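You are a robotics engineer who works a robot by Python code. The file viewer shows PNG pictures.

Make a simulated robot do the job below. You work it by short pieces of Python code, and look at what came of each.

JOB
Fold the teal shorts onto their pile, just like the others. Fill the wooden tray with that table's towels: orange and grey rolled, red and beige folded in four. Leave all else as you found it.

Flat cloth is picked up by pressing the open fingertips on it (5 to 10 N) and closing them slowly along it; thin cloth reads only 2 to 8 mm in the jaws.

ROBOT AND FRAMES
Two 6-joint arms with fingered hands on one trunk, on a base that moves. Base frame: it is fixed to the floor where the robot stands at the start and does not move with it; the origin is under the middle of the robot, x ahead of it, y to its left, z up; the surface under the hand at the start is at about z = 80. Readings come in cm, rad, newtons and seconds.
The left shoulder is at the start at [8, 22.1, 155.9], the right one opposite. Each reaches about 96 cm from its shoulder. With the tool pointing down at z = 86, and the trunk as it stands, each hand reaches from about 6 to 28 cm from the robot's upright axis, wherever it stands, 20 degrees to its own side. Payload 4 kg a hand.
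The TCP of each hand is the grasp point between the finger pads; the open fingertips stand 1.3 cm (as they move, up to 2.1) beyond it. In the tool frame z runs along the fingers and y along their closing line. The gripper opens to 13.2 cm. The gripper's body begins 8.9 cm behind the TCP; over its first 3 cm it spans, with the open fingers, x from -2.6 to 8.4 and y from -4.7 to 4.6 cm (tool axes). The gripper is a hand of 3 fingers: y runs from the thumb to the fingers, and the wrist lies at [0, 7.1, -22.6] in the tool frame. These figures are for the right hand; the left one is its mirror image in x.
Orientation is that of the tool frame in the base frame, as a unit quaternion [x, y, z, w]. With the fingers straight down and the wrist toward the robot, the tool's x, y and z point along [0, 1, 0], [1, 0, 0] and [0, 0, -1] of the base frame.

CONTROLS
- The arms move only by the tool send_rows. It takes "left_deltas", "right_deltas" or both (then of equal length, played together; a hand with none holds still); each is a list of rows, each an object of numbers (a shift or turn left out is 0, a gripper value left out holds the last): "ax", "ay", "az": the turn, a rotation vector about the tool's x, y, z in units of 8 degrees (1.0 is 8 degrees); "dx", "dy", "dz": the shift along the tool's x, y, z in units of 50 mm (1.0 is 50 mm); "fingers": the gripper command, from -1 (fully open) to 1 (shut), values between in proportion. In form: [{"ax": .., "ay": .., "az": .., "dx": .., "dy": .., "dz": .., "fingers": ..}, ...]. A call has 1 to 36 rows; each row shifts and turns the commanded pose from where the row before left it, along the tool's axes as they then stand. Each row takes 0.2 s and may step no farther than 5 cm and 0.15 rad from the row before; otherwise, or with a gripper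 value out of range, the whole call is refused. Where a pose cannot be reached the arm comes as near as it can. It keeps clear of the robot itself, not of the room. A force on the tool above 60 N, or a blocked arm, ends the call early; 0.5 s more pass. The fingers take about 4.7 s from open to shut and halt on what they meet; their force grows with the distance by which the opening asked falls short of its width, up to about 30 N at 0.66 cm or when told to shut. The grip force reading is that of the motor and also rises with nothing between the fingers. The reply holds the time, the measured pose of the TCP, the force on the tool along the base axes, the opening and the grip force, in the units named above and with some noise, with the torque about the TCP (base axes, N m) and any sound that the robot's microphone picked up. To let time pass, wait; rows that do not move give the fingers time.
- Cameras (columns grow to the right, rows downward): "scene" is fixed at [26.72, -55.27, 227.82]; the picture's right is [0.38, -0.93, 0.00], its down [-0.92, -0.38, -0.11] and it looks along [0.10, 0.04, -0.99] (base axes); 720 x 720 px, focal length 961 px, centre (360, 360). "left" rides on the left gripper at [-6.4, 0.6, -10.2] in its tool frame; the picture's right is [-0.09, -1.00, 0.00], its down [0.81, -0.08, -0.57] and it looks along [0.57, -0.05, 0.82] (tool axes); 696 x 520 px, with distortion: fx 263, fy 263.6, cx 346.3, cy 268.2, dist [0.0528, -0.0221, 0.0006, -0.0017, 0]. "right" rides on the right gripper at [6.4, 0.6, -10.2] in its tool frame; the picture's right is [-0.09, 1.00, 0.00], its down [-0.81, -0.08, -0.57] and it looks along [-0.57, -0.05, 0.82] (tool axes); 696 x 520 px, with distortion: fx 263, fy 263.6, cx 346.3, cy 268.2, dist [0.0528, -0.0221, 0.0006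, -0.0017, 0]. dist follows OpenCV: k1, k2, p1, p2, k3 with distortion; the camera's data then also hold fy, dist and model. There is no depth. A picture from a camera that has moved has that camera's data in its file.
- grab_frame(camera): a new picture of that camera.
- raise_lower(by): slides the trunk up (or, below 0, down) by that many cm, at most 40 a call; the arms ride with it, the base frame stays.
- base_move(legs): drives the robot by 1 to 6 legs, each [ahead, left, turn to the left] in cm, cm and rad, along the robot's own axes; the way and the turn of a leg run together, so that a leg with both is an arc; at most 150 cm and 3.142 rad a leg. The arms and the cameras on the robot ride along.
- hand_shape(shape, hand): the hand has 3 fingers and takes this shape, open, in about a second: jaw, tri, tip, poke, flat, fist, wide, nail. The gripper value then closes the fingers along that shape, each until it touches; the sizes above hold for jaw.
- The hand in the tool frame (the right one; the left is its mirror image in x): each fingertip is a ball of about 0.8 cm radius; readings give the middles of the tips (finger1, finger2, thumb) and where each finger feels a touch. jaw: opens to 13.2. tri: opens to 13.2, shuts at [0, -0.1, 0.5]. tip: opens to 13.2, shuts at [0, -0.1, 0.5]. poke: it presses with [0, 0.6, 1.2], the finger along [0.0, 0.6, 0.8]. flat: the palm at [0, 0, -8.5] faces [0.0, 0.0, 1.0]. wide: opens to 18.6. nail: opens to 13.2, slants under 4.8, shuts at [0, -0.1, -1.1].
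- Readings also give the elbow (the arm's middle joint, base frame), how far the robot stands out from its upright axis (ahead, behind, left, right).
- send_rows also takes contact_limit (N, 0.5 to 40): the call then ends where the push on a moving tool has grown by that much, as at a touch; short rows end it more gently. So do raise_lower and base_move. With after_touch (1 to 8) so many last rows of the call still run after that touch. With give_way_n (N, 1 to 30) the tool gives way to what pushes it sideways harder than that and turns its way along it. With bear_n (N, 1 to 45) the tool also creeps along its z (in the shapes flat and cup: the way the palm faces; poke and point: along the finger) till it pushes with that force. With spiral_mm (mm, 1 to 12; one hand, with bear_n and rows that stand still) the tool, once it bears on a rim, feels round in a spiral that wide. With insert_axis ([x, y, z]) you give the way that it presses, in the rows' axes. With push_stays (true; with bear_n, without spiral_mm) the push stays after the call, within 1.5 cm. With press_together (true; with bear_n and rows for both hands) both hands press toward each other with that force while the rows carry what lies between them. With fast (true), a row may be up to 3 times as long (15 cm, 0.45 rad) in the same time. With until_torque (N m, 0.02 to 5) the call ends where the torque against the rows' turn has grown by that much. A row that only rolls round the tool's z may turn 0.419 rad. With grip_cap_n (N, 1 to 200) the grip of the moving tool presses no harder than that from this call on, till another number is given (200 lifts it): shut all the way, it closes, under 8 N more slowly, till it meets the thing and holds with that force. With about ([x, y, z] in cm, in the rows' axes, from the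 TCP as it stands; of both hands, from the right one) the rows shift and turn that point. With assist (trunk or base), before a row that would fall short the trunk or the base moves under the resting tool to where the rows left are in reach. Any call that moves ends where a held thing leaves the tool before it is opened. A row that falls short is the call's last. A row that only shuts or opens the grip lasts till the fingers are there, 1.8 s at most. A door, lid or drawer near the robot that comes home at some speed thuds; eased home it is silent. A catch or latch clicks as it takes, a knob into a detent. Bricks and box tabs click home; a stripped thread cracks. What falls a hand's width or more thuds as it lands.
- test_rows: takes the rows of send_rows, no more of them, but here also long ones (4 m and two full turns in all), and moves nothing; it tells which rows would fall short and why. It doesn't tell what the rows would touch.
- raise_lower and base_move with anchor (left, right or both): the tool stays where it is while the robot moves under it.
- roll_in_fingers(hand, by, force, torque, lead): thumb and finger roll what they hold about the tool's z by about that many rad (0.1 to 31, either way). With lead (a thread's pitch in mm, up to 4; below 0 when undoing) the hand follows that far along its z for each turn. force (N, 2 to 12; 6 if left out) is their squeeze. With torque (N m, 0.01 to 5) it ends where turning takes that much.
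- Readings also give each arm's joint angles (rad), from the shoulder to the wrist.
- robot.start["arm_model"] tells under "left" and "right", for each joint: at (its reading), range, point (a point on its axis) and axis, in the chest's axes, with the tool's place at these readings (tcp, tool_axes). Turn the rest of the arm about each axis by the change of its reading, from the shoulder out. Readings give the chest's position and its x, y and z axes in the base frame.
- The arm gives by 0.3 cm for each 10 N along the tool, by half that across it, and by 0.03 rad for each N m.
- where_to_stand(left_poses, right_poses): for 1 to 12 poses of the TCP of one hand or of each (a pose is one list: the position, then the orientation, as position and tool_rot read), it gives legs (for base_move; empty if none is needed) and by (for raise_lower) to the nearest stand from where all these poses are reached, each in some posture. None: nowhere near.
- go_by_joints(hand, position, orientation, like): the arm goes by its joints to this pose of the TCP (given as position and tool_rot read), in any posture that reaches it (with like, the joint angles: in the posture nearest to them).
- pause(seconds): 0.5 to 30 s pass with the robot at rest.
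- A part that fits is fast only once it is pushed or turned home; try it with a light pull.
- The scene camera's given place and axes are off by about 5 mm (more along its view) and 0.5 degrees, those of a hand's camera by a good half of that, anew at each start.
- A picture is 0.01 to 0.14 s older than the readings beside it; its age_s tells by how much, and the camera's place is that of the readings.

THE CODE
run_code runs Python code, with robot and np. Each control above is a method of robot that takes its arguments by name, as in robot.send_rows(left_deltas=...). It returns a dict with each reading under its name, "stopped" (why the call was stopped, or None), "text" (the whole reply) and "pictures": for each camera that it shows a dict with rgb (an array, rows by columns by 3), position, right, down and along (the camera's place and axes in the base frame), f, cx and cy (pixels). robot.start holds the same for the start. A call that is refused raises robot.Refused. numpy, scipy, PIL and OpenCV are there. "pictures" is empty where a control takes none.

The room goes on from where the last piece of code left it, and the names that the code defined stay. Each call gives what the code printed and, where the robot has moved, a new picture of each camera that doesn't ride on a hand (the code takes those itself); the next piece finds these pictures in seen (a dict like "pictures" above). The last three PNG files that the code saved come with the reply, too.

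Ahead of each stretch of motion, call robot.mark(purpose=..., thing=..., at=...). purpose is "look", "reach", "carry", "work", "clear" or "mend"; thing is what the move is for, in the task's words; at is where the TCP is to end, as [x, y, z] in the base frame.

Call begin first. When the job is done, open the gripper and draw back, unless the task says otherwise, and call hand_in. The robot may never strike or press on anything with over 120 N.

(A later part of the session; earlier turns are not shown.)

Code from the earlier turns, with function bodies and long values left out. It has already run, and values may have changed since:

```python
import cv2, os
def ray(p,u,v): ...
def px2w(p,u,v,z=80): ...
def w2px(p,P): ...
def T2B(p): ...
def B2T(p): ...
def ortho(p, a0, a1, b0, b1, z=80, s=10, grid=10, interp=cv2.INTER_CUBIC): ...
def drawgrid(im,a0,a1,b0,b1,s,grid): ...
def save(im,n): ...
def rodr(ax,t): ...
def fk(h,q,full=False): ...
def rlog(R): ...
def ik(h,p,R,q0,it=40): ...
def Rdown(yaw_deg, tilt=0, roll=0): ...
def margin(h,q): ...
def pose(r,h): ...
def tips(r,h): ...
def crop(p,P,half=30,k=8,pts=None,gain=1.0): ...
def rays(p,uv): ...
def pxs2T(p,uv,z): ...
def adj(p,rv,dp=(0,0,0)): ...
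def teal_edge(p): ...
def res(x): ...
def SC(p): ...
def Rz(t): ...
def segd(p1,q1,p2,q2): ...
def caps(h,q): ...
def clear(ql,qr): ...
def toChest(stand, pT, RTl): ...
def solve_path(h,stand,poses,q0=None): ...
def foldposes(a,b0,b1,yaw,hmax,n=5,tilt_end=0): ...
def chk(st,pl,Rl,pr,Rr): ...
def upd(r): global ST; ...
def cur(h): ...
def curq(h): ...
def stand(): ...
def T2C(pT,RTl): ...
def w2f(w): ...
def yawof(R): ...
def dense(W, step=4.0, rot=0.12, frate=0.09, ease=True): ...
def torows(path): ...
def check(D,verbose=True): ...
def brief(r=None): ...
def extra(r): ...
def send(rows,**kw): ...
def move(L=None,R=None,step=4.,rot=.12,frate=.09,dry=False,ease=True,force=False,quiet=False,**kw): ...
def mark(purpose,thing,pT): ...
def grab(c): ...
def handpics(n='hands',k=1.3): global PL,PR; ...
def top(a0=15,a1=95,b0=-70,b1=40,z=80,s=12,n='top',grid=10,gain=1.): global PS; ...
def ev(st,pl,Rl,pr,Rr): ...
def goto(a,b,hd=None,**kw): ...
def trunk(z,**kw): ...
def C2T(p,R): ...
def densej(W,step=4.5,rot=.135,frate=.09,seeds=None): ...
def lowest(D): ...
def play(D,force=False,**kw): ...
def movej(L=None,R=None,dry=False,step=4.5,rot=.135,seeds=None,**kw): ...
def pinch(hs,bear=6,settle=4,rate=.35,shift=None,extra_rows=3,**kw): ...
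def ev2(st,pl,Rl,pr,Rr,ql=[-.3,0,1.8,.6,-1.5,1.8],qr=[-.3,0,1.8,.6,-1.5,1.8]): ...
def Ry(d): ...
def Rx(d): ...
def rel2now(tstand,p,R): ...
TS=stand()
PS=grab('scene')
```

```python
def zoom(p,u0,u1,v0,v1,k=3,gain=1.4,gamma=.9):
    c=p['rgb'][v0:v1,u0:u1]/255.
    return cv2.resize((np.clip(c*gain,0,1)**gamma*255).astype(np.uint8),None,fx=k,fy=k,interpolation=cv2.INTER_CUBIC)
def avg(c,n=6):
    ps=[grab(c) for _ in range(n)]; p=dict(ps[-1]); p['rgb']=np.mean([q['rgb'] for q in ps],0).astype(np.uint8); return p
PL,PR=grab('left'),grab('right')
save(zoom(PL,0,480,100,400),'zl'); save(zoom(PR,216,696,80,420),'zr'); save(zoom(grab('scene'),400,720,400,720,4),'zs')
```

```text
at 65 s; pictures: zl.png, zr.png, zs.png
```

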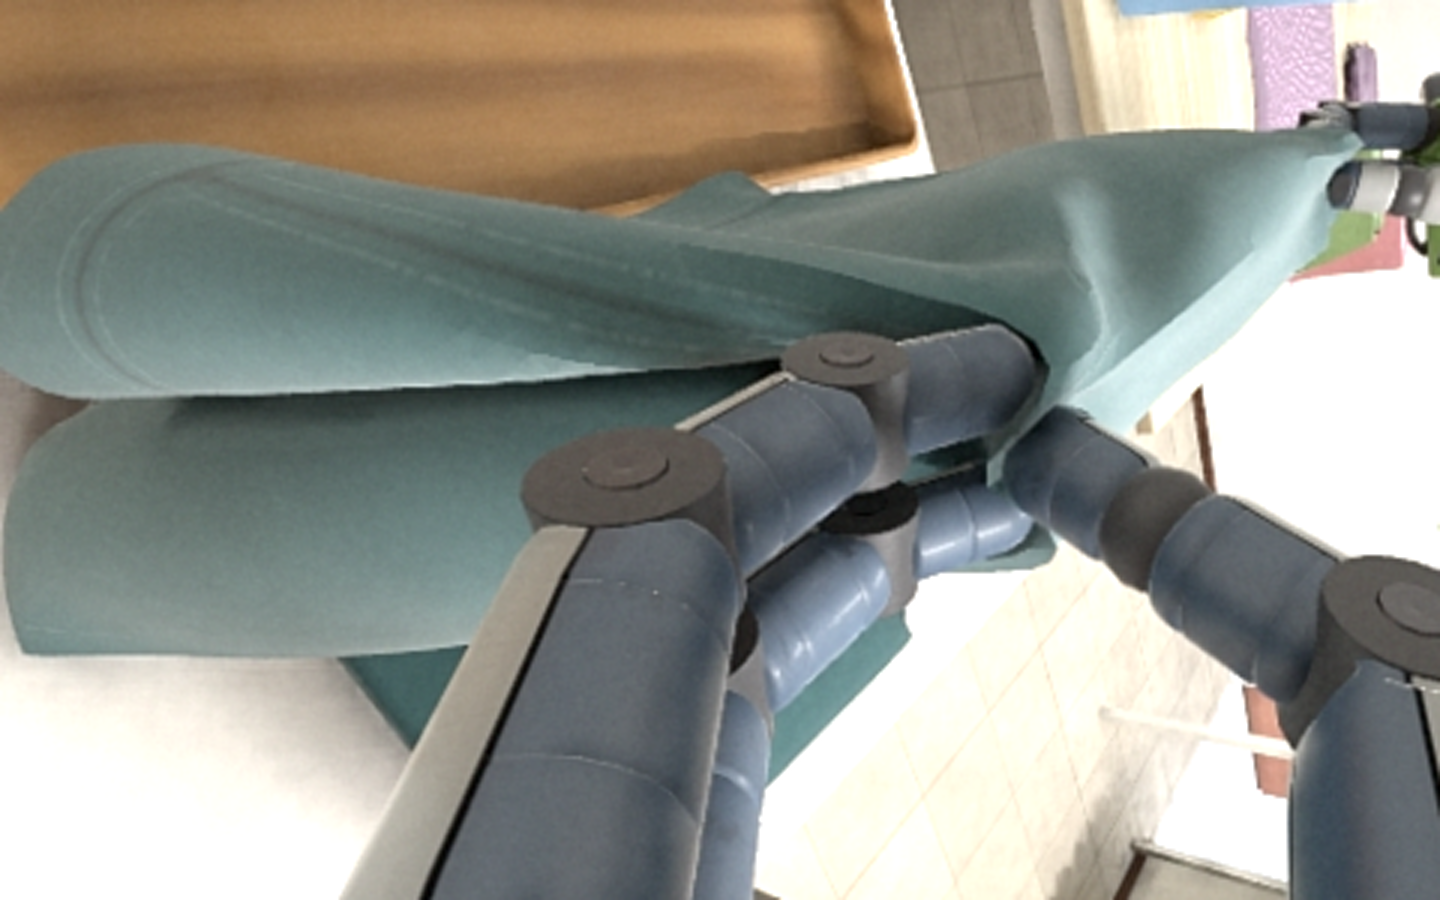

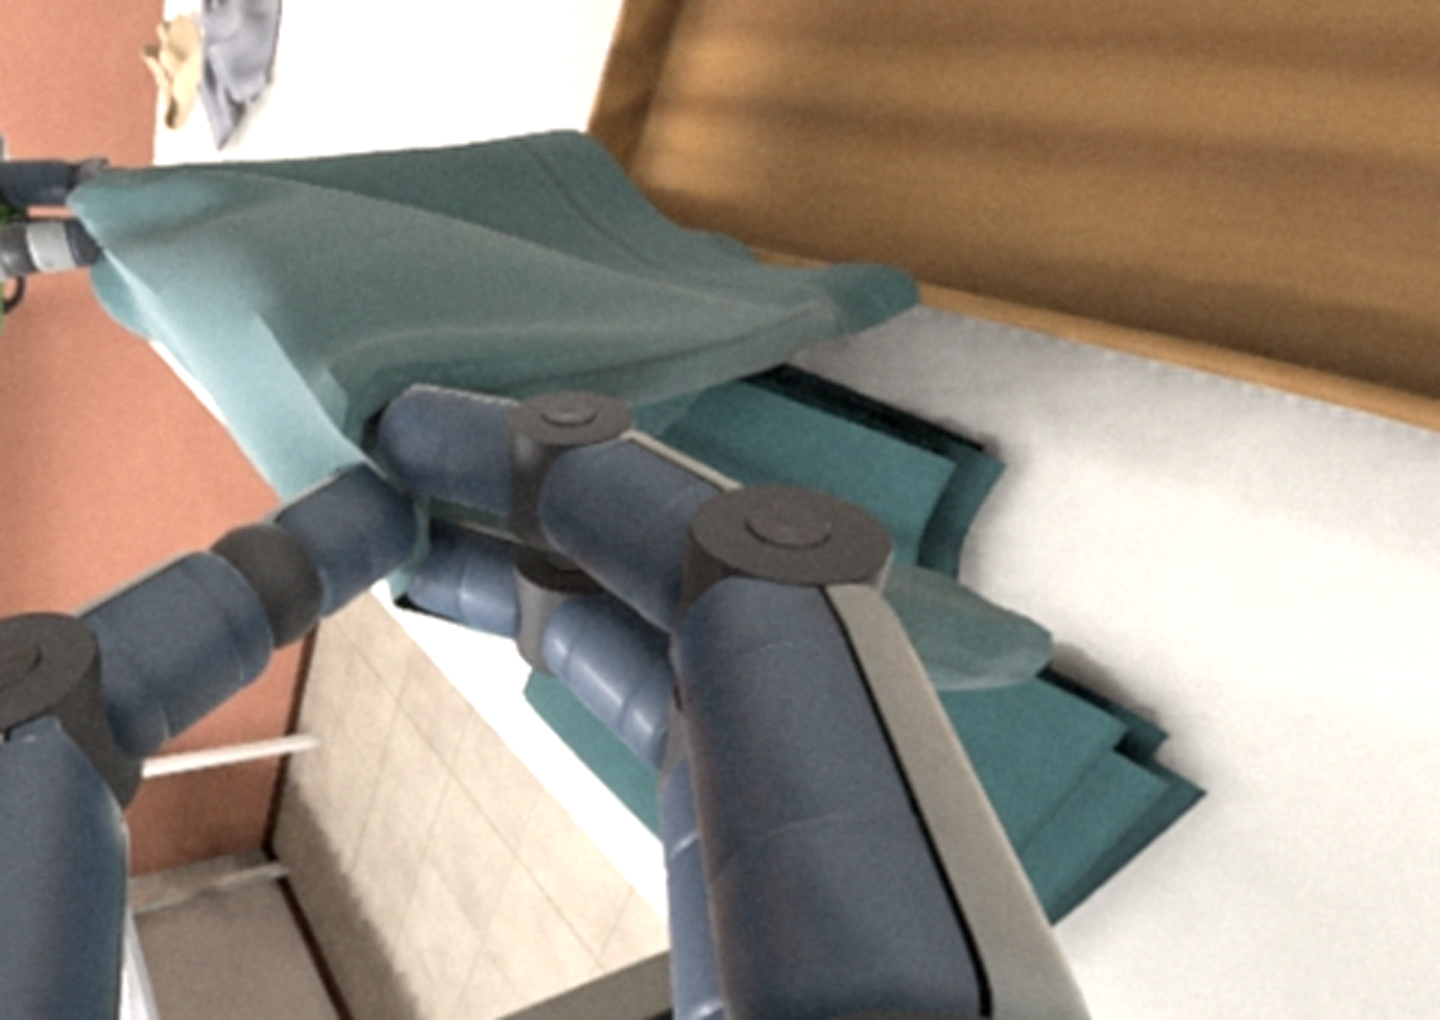

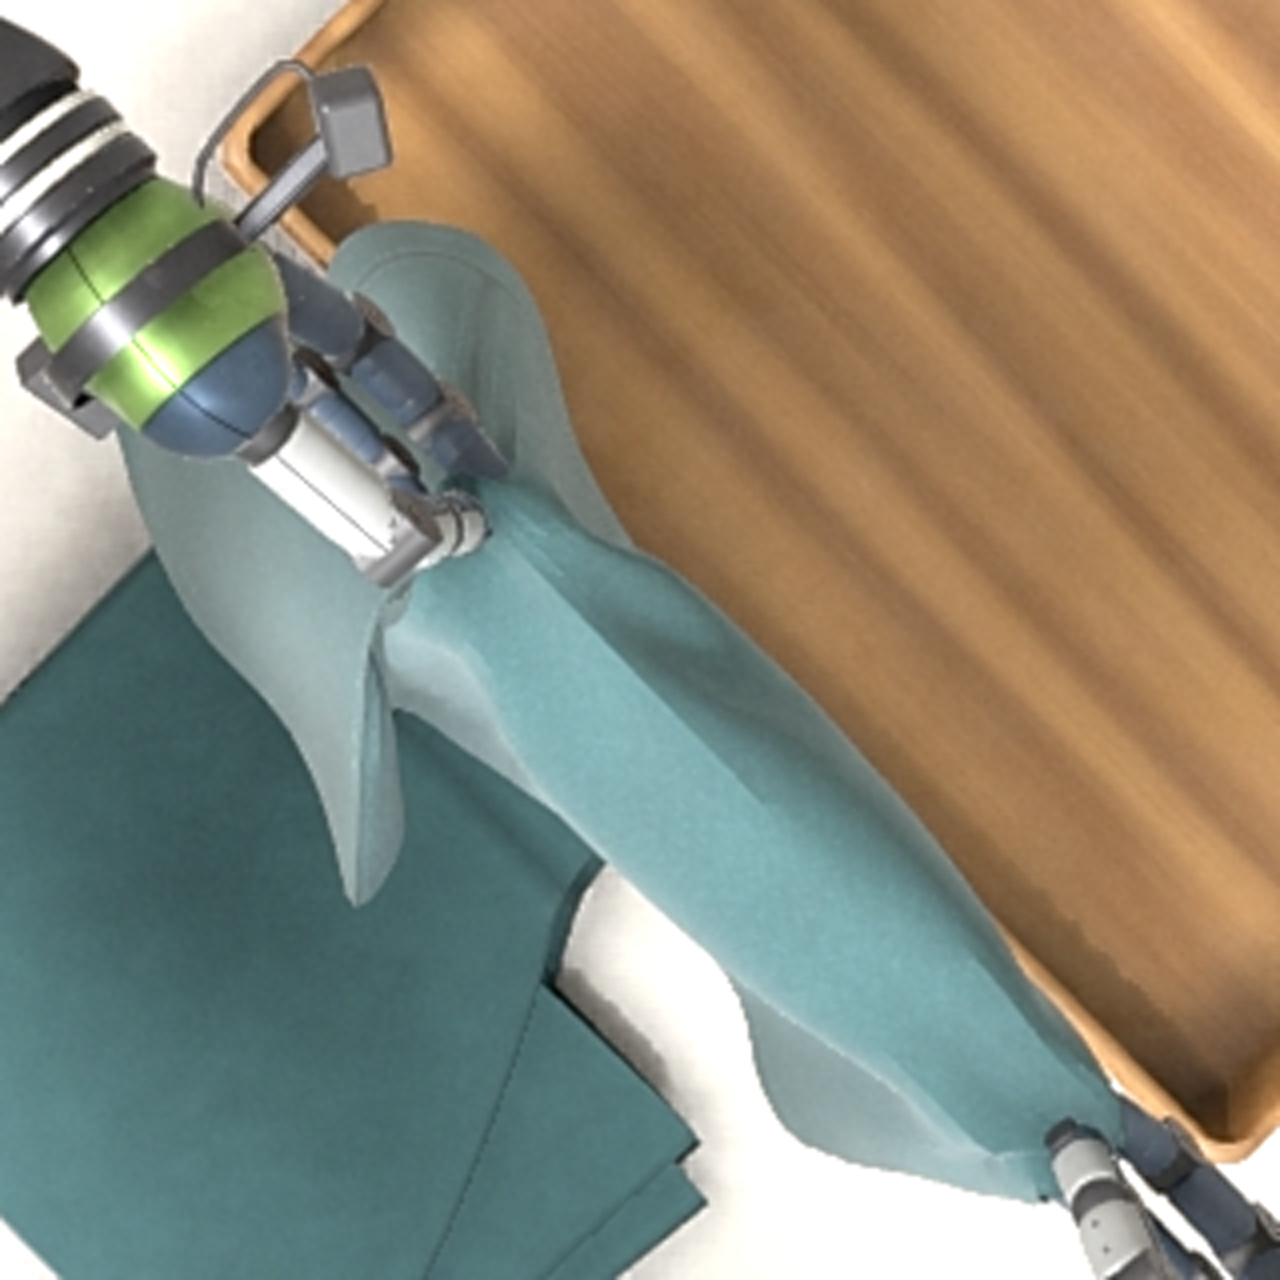

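```python
def rayT(p,u,v): return B2T(p['position']),B2T(ray(p,u,v))
def tri(*obs):
    A=np.zeros((3,3)); b=np.zeros(3); rs=[]
    for p,u,v in obs:
        o,d=rayT(p,u,v); d=d/np.linalg.norm(d); M=np.eye(3)-np.outer(d,d); A+=M; b+=M@o; rs.append((o,M))
    X=np.linalg.solve(A,b); return X.round(1),[float(np.linalg.norm(M@(X-o)).round(2)) for o,M in rs]
def P2T(p,u,v,z=80): return B2T(px2w(p,u,v,z)).round(1)
PS=grab('scene')
o,d1=rayT(PS,345,0); _,d2=rayT(PS,720,372); n=np.cross(d1,d2)
for u,v in [(815/1.4,78/1.4),(900/1.4,28/1.4),(822/1.4,5/1.4)]:
    o2,d=rayT(PL,u,v); t=((o-o2)@n)/(d@n); print((o2+t*d).round(0))
o2,d=rayT(PR,(1040-974)/1.4,14/1.4); t=((o-o2)@n)/(d@n); print((o2+t*d).round(0))
save(zoom(PL,300,696,0,260,3,1.0),'zl')
```

```text
[  69. -274.  151.]
[  70. -180.  153.]
[  75. -163.  137.]
[ 72.  34. 152.]
at 65 s; pictures: zl.png
```

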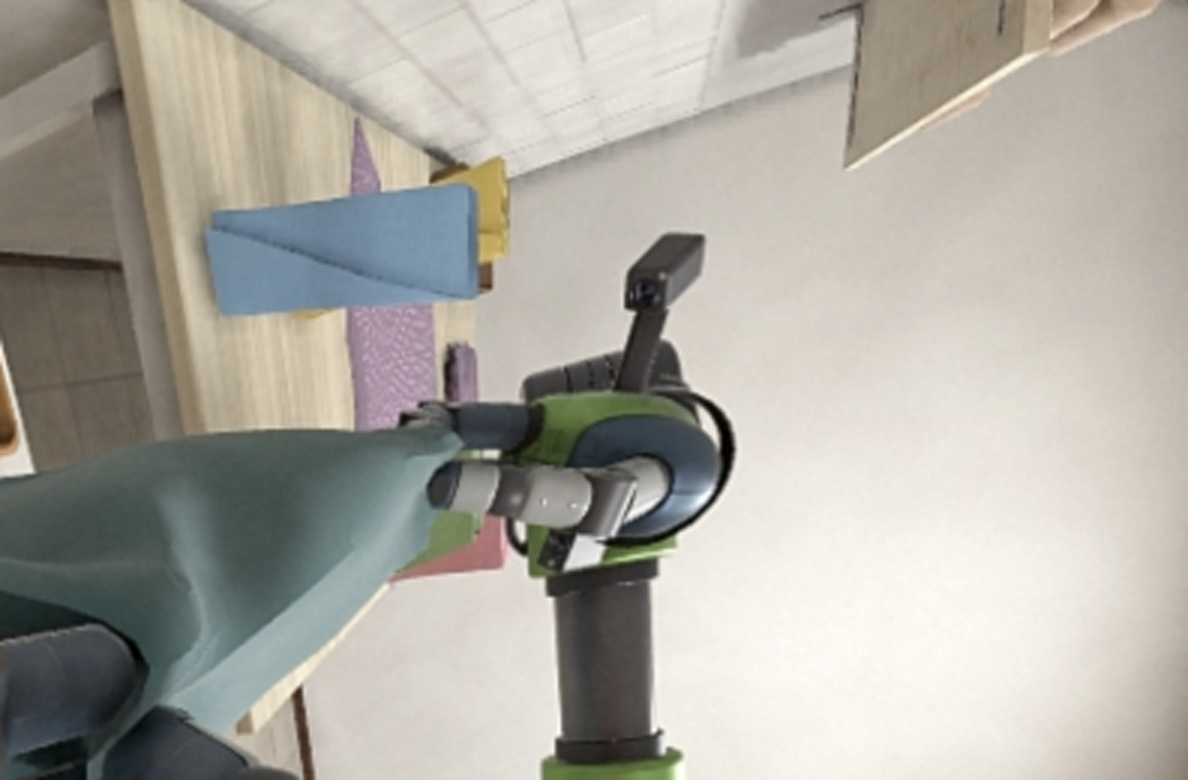

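```python
mark('mend','teal shorts',[33,-5,85])
move(L=[([56,-58.3,120],Ry(-35)@Rdown(90,25))],R=[([56,-82.3,120],Ry(-35)@Rdown(-90,25))],quiet=True)
goto(-5,-24,0)
top(n='t0')
handpics('h1')
```

```text
L [ 61.  -11.9 119.9] yaw 75 z [ 0.51 -0.43 -0.74] w 0.82 g 29.7 F [-0.3 -0.5 -2.9] tipz [119.9 118.8 120.1]
R [ 60.9 -36.  120.1] yaw -75 z [ 0.52  0.42 -0.74] w 0.9 g 29.9 F [-1.6  0.6  1.3] tipz [120.3 118.9 120.3]
t 70.1 stand [ -4.7 -24.1  -0.3 157.5] stopped: None
at 71 s; pictures: scene, t0.png, h1.png
```

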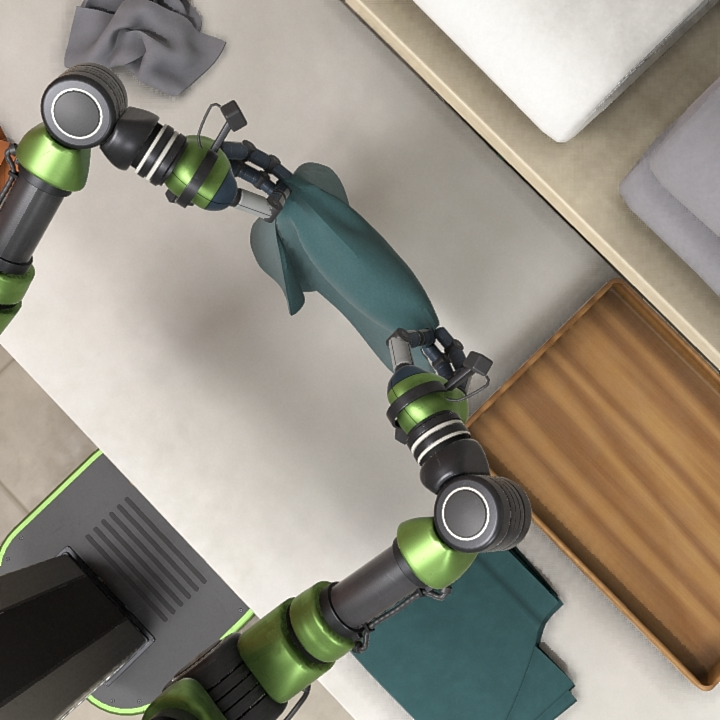

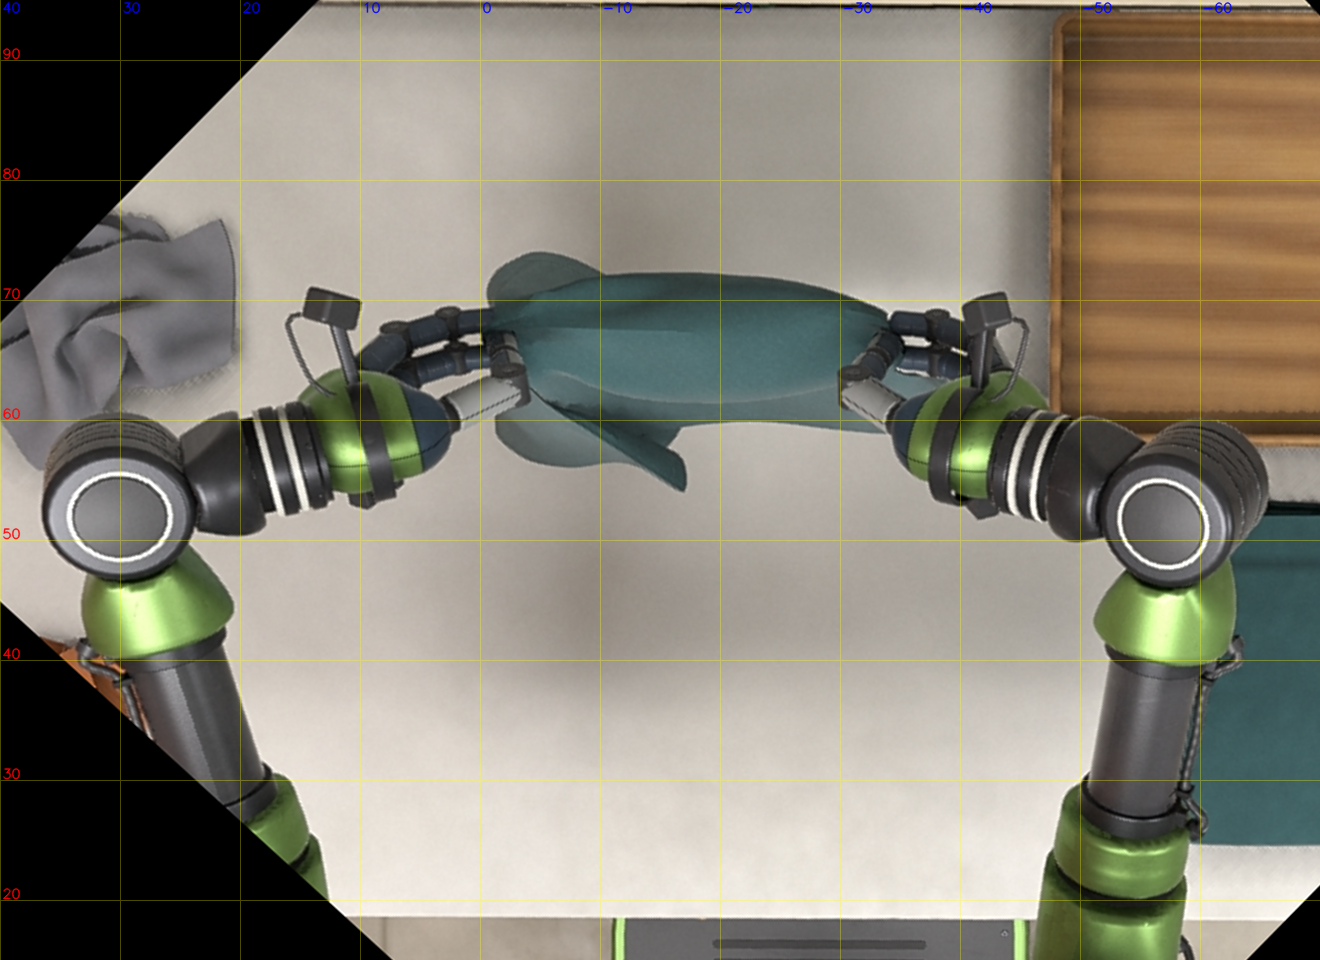

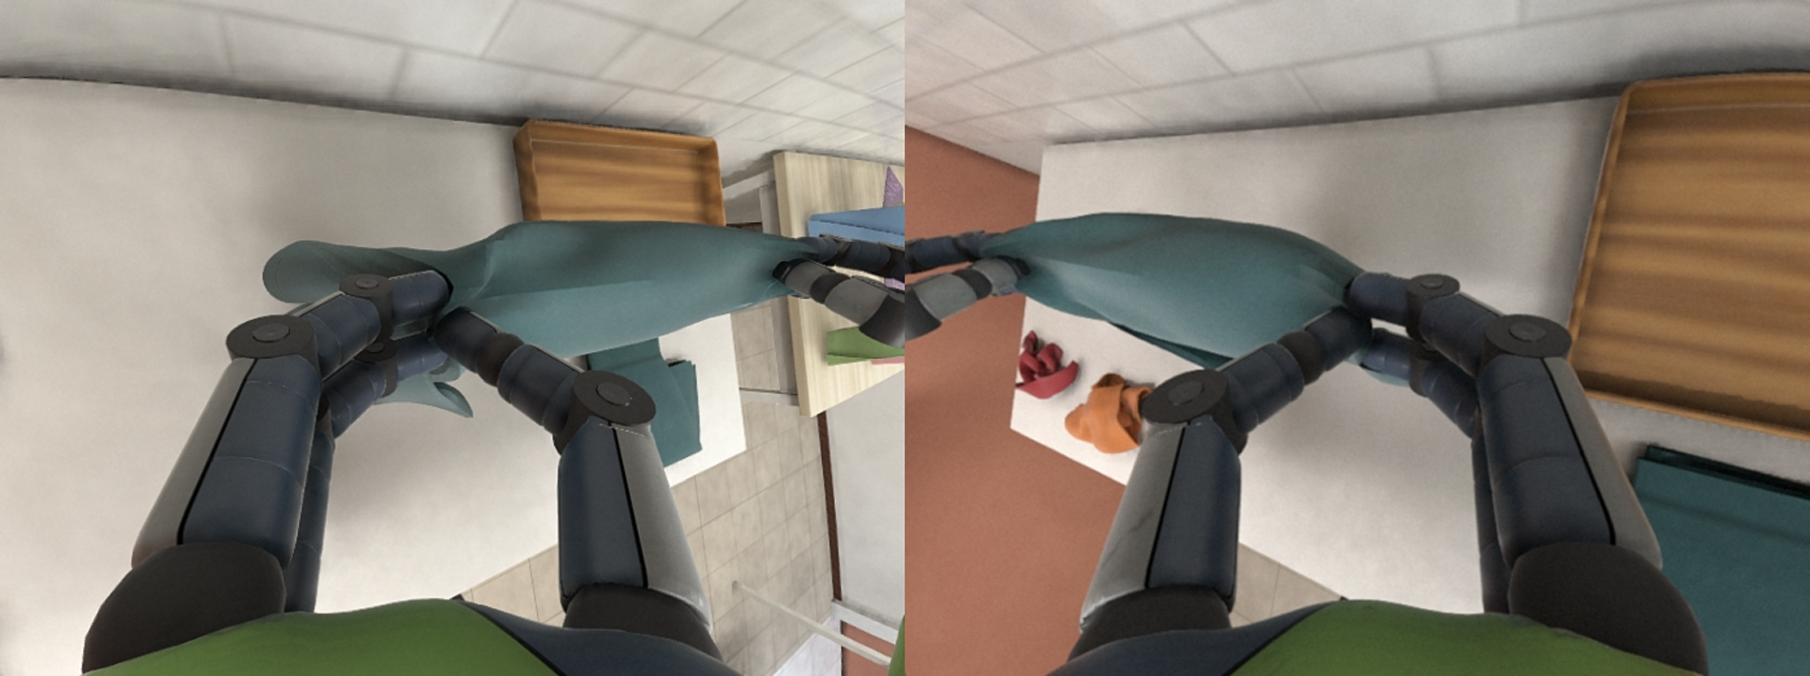

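```python
D=move(L=[([55,-11,112],Ry(-38)@Rdown(90,20)),([41,-7,98],Ry(-45)@Rdown(90,15)),([29,-4,86],Ry(-45)@Rdown(90,12))],
       R=[([55,-35,112],Ry(-38)@Rdown(-90,20)),([41,-31,98],Ry(-45)@Rdown(-90,15)),([29,-28,86],Ry(-45)@Rdown(-90,12))],step=2.5)
top(n='t0',gain=1.15); handpics('h1')
```

```text
21 rows {'left': 'err 0.01@1 marg 0.42 jump 0.08 zlink 101 q [0.68, -0.44, 1.46, 1.1, -1.47, 0.09]', 'right': 'err 0.01@1 marg 0.41 jump 0.10 zlink 101 q [-0.49, -0.47, 1.46, 1.68, -0.52, 0.27]'} clear 17.2@21
L [28.9 -4.2 86.1] yaw 81 z [ 0.69 -0.21 -0.69] w 0.78 g 29.8 F [ 0.1 -1.  -2. ] tipz [86.5 84.9 86.2]
R [ 29.1 -28.1  85.9] yaw -82 z [ 0.7   0.21 -0.69] w 0.86 g 29.5 F [-1.4  1.4  2.3] tipz [86.5 84.7 86.1]
t 79.7 stand [ -4.7 -24.1  -0.3 157.5] stopped: None
  | left joints allow a turn about the tool's z of: [0.524, -0.524]
  | right joints allow a turn about the tool's z of: [0.175, -5.411]
at 80 s; pictures: scene, t0.png, h1.png
```

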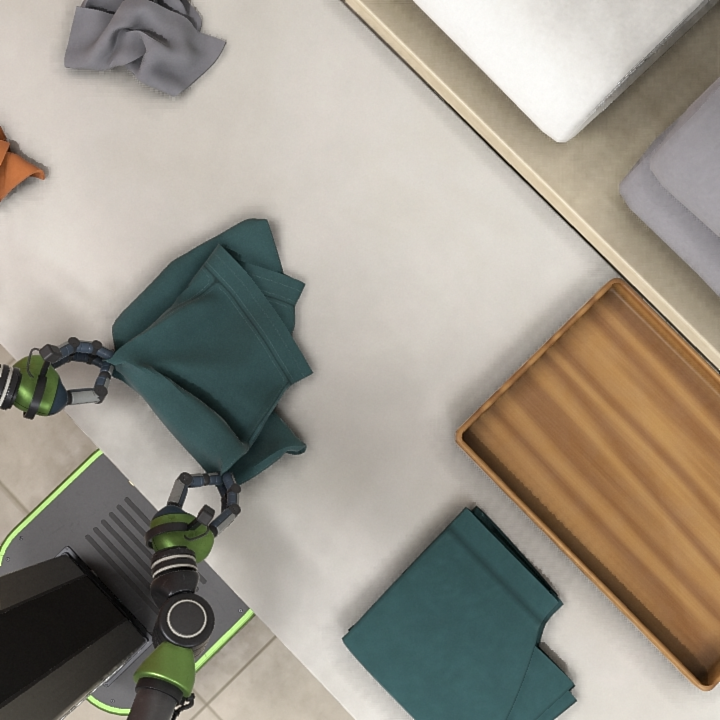

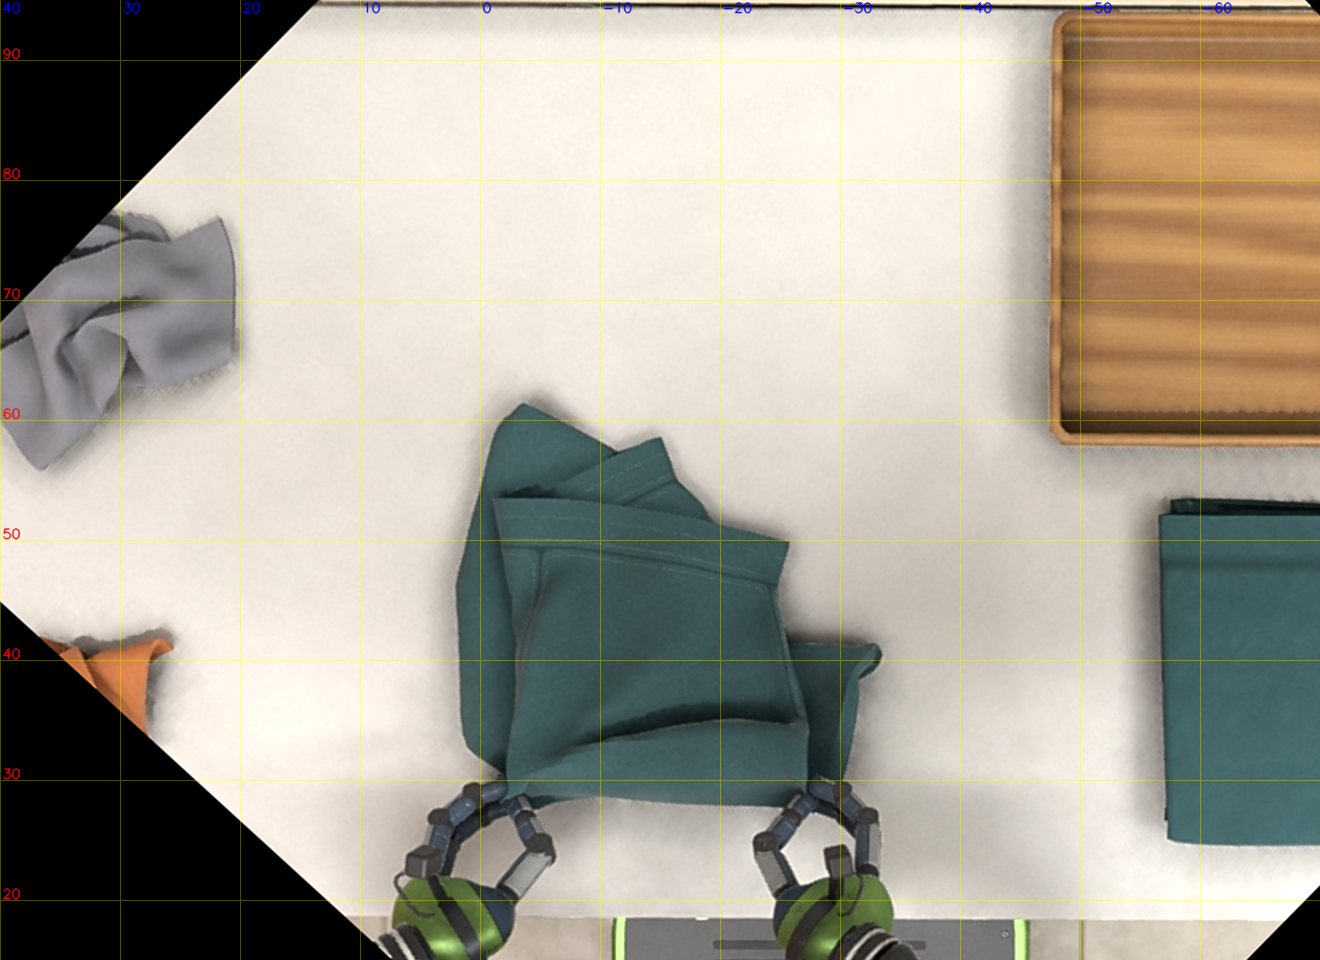

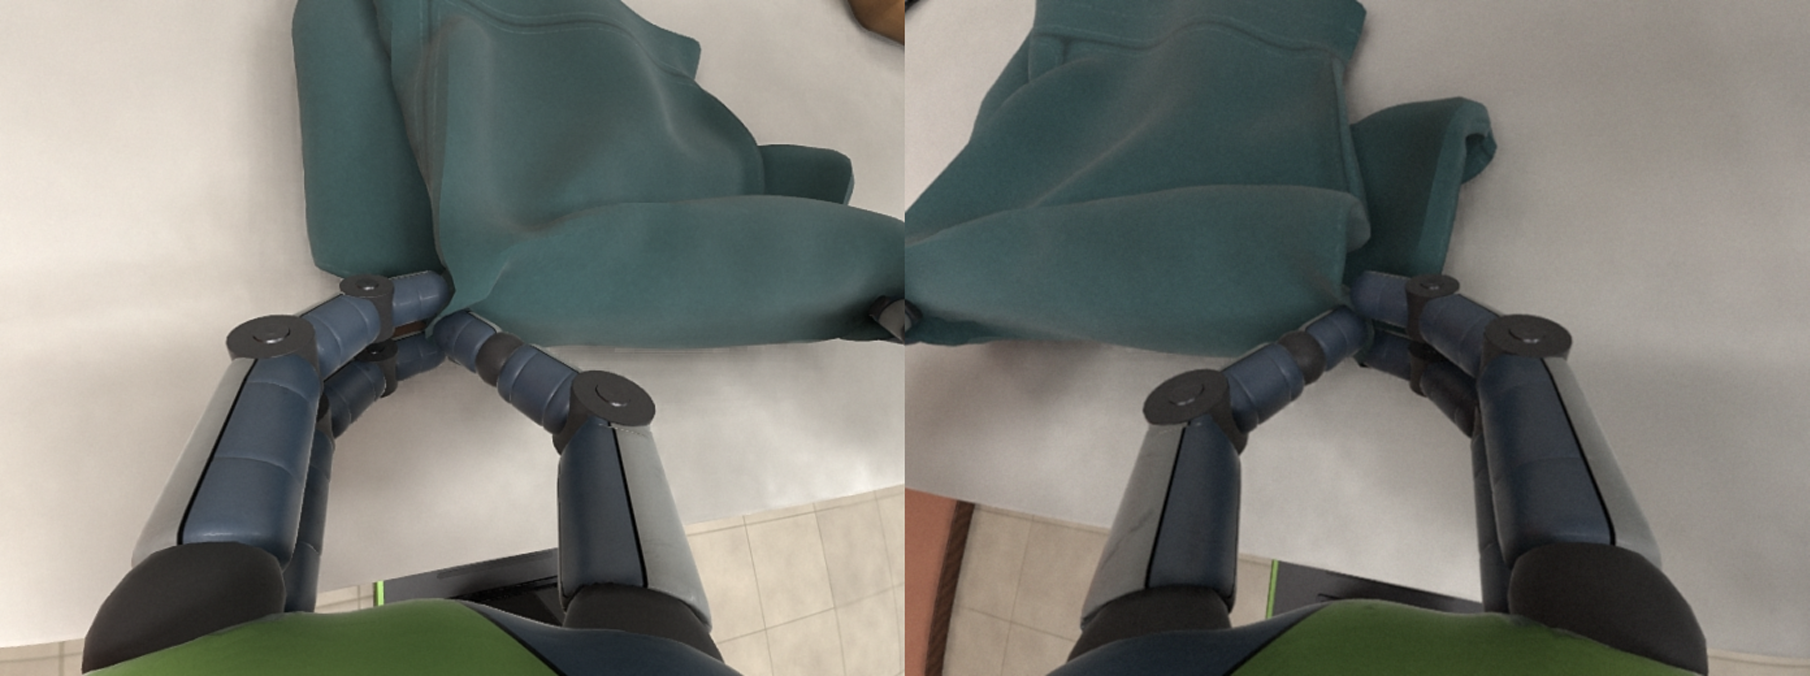

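```python
move(L=[([28.6,-3.6,86],None,3.2),([28,-3,91],None,3.5)],R=[([28.8,-28.8,86],None,3.2),([28,-30,91],None,3.5)],step=3,quiet=True)
movej(L=[([47.5,-23.5,98],Rdown(80,-4),3.5)],R=[([49,-46,101],Rdown(-80),3.5)])
trunk(146)
top(30,70,-40,10,s=22,n='t0',grid=5,gain=1.3); handpics('h1')
save(ortho(PL,38,62,-36,-10,z=81,s=30,grid=5),'o')
```

```text
left lowest tip 84.0 at [34. -3. 86.] path [[28.0, -3.0, 87.0], [30.0, -3.0, 86.0], [36.0, -4.0, 86.0], [40.0, -7.0, 88.0], [46.0, -15.0, 93.0], [48.0, -24.0, 98.0]]
right lowest tip 85.5 at [ 29. -29.  87.] path [[29.0, -29.0, 87.0], [32.0, -27.0, 89.0], [39.0, -25.0, 92.0], [43.0, -27.0, 93.0], [48.0, -36.0, 97.0], [49.0, -46.0, 101.0]]
13 rows {'left': 'err 0.01@0 marg 0.48 jump 0.15 zlink 102 q [-0.34, 0.28, 1.35, 0.62, -1.52, 1.75]', 'right': 'err 0.01@0 marg 0.12 jump 0.12 zlink 102 q [0.14, 0.27, 1.44, 0.7, -1.89, 1.41]'} clear 11.0@13
L [ 47.6 -23.5  98. ] yaw 80 z [ 0.01  0.07 -1.  ] w 3.28 g 0.0 F [ 0.3  0.1 -0.2] tipz [97.5 97.6 97.3]
R [ 49.2 -45.9 100.9] yaw -80 z [-0.01 -0.   -1.  ] w 3.43 g 0.0 F [ 0.6 -0.3  0.3] tipz [100.4 100.5 100.6]
t 86.5 stand [ -4.7 -24.1  -0.3 157.5] stopped: None
  | left joints allow a turn about the tool's z of: [0.873, -1.047]
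  | right joints allow a turn about the tool's z of: [1.571, -0.175]
L [ 47.6 -23.5  86.6] yaw 80 z [ 0.01  0.07 -1.  ] w 3.28 g 0.1 F [ 0.3 -0.2  0.3] tipz [86.1 86.2 85.9]
R [ 49.2 -45.9  89.5] yaw -80 z [-0.01 -0.   -1.  ] w 3.43 g 0.1 F [ 0.2 -0.2  0.9] tipz [89.  89.1 89.2]
t 88.5 stand [ -4.7 -24.1  -0.3 146.1] stopped: None
at 89 s; pictures: scene, t0.png, h1.png, o.png
```

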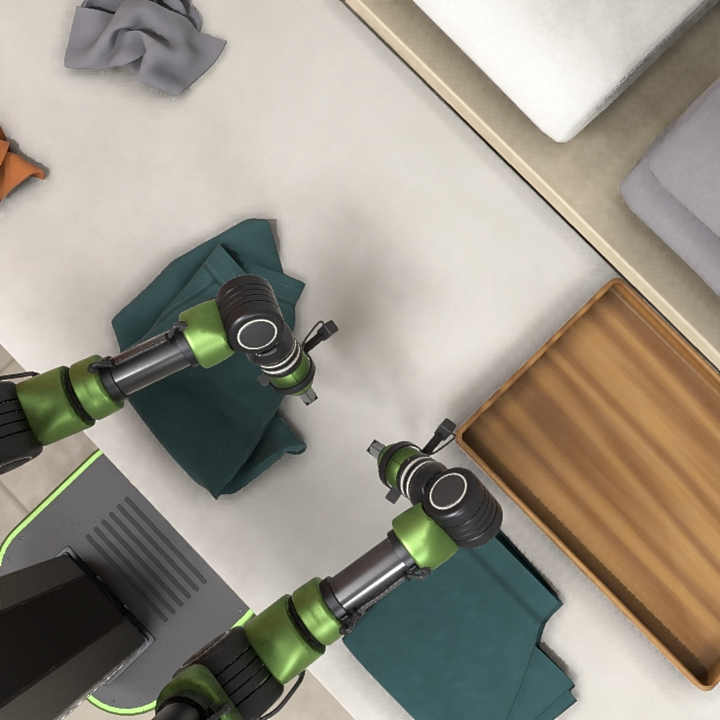

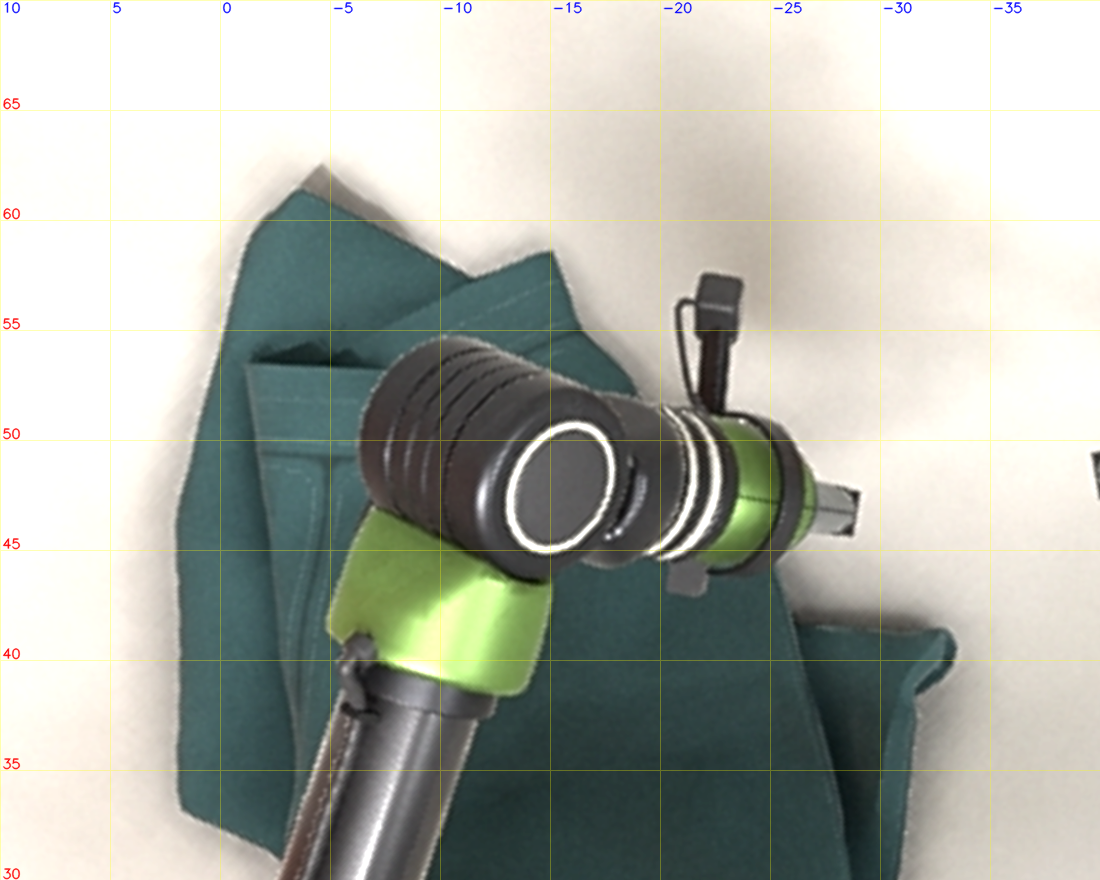

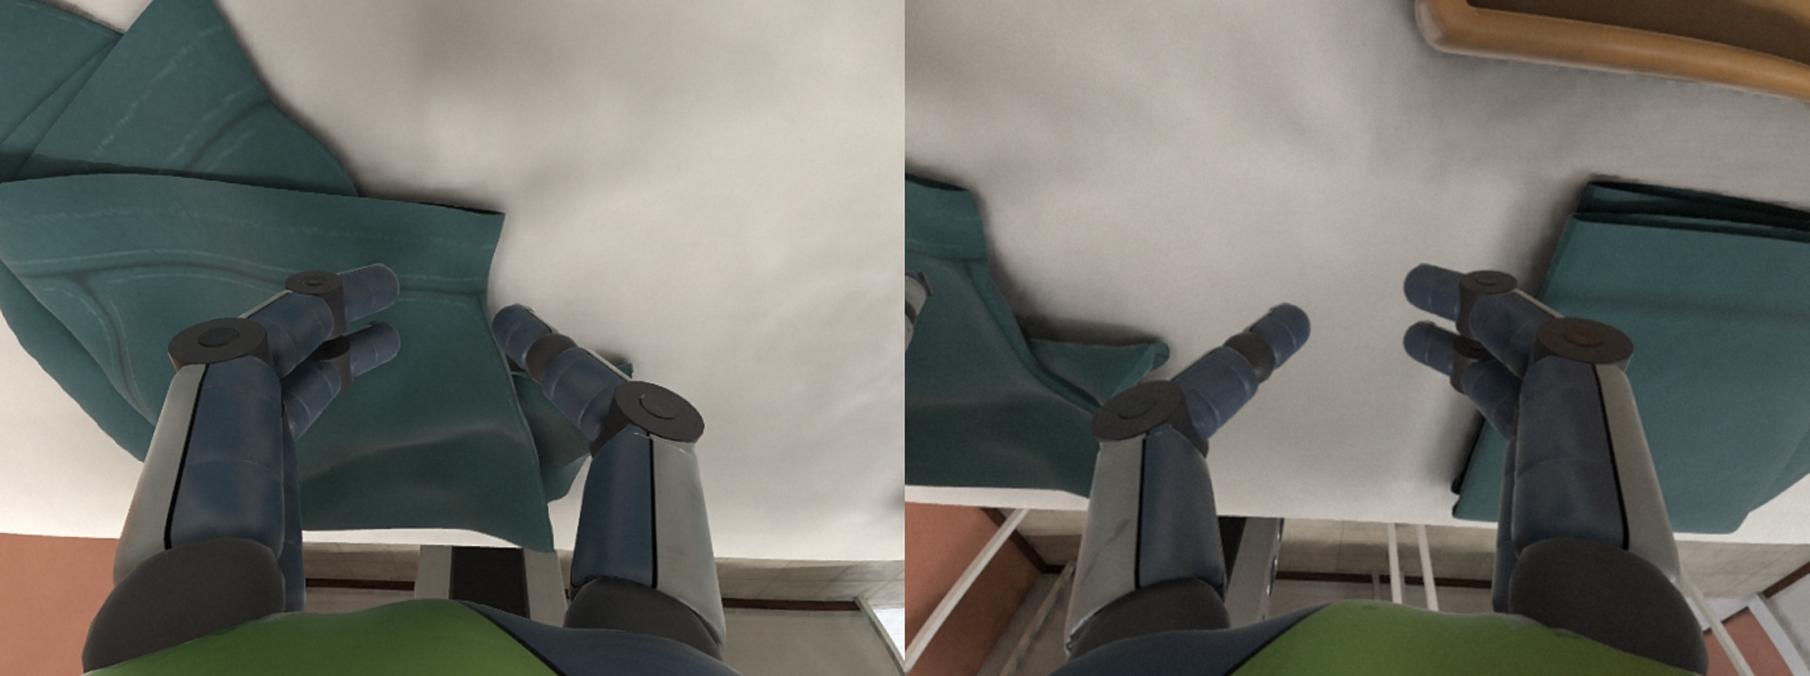

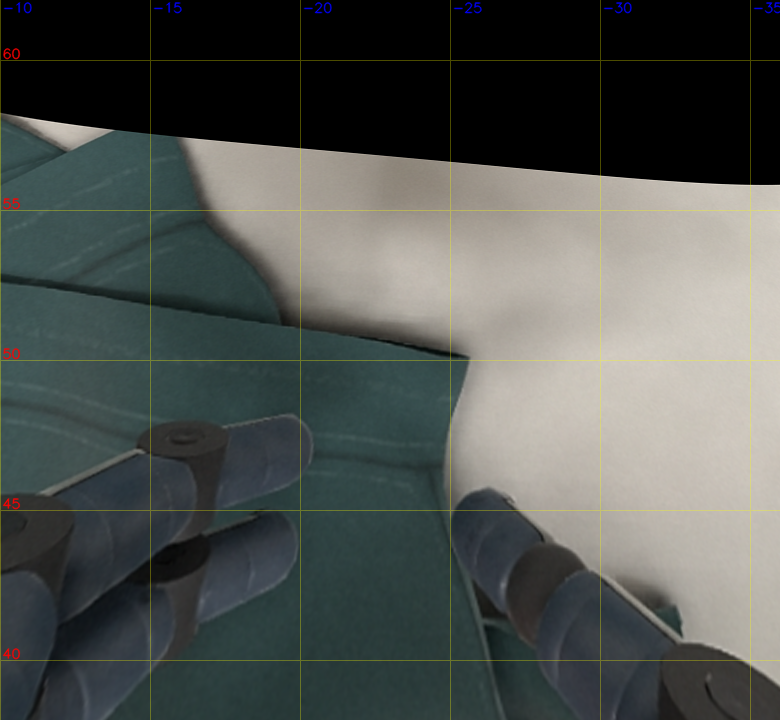

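```python
def extra(r):
    for l in r['text'].split('\n'):
        k=l.split(':')[0]
        if k not in robot.start and k.strip() and 'joints allow' not in k: print('  |',l)
def move(L=None,R=None,step=4.,rot=.12,frate=.09,dry=False,ease=True,force=False,quiet=False,**kw):
    W={h:w for h,w in (('left',L),('right',R)) if w is not None}
    D=dense(W,step,rot,frate,ease); good,cl=check(D,verbose=not quiet)
    rows={h:torows(D[h]) for h in D}
    if dry:
        t=robot.test_rows(**{h+'_deltas':v[:36] for h,v in rows.items()}); print(t['text'].split('\n')[0]); return D
    if not force and (not good or cl<-4): check(D); raise RuntimeError('path not ok')
    r=send(rows,**kw)
    off={h:float(np.linalg.norm(cur(h)[0]-D[h][-1][0]).round(1)) for h in D}
    if max(off.values())>.6: print('OFF TARGET',off)
    if not quiet: brief(r)
    extra(r)
    return r
move(L=[([47.9,-23.9,84],None,3.0),([47.9,-23.9,81.8],Rdown(80,-3),3.0)],step=2,quiet=True)
pinch(['left'],settle=4,extra_rows=1)
handpics('h0')
move(L=[([48,-22.5,87],Rdown(85)),([49,-10,95],Rdown(90)),([50,6,92],Rdown(90,10))],R=[([50,-44,89.5],None),([53,-33,89],Rdown(-75)),([55.5,-22,88],Rdown(-70))],step=3)
top(25,75,-40,20,s=20,n='t0',grid=5,gain=1.2); handpics('h1')
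```

```text
L [ 47.9 -23.8  81.4] yaw 80 z [ 0.01  0.05 -1.  ] w 0.9 g 30.3 F [-0.1  1.   6.7] tipz [81.2 81.2 81.5]
R [ 49.2 -45.9  89.5] yaw -80 z [-0.01 -0.   -1.  ] w 3.43 g 0.1 F [-0.2  0.1  0.8] tipz [88.9 89.1 89.1]
t 94.4 stand [ -4.7 -24.1  -0.3 146.1] stopped: None
  | left_mean force: [0.02, 0.49, 4.99]
  | right_mean force: [0.07, -0.16, 0.75]
15 rows {'left': 'err 0.00@0 marg 0.06 jump 0.09 zlink 104 q [0.38, 0.34, 1.37, 0.87, -1.95, 1.43]', 'right': 'err 0.01@15 marg 0.12 jump 0.06 zlink 111 q [-0.31, 0.58, 0.91, 0.7, -1.54, 1.49]'} clear 10.5@4
L [50.   6.  91.8] yaw 90 z [-0.   -0.17 -0.98] w 0.86 g 29.6 F [ 0.2 -0.7 -0.3] tipz [91.4 91.4 91.9]
R [ 55.5 -22.1  88.1] yaw -70 z [-0.  0. -1.] w 3.43 g 0.0 F [ 0.1 -0.1  0.5] tipz [87.5 87.7 87.7]
t 98.7 stand [ -4.7 -24.1  -0.3 146.1] stopped: None
at 99 s; pictures: scene, h0.png, t0.png, h1.png
```

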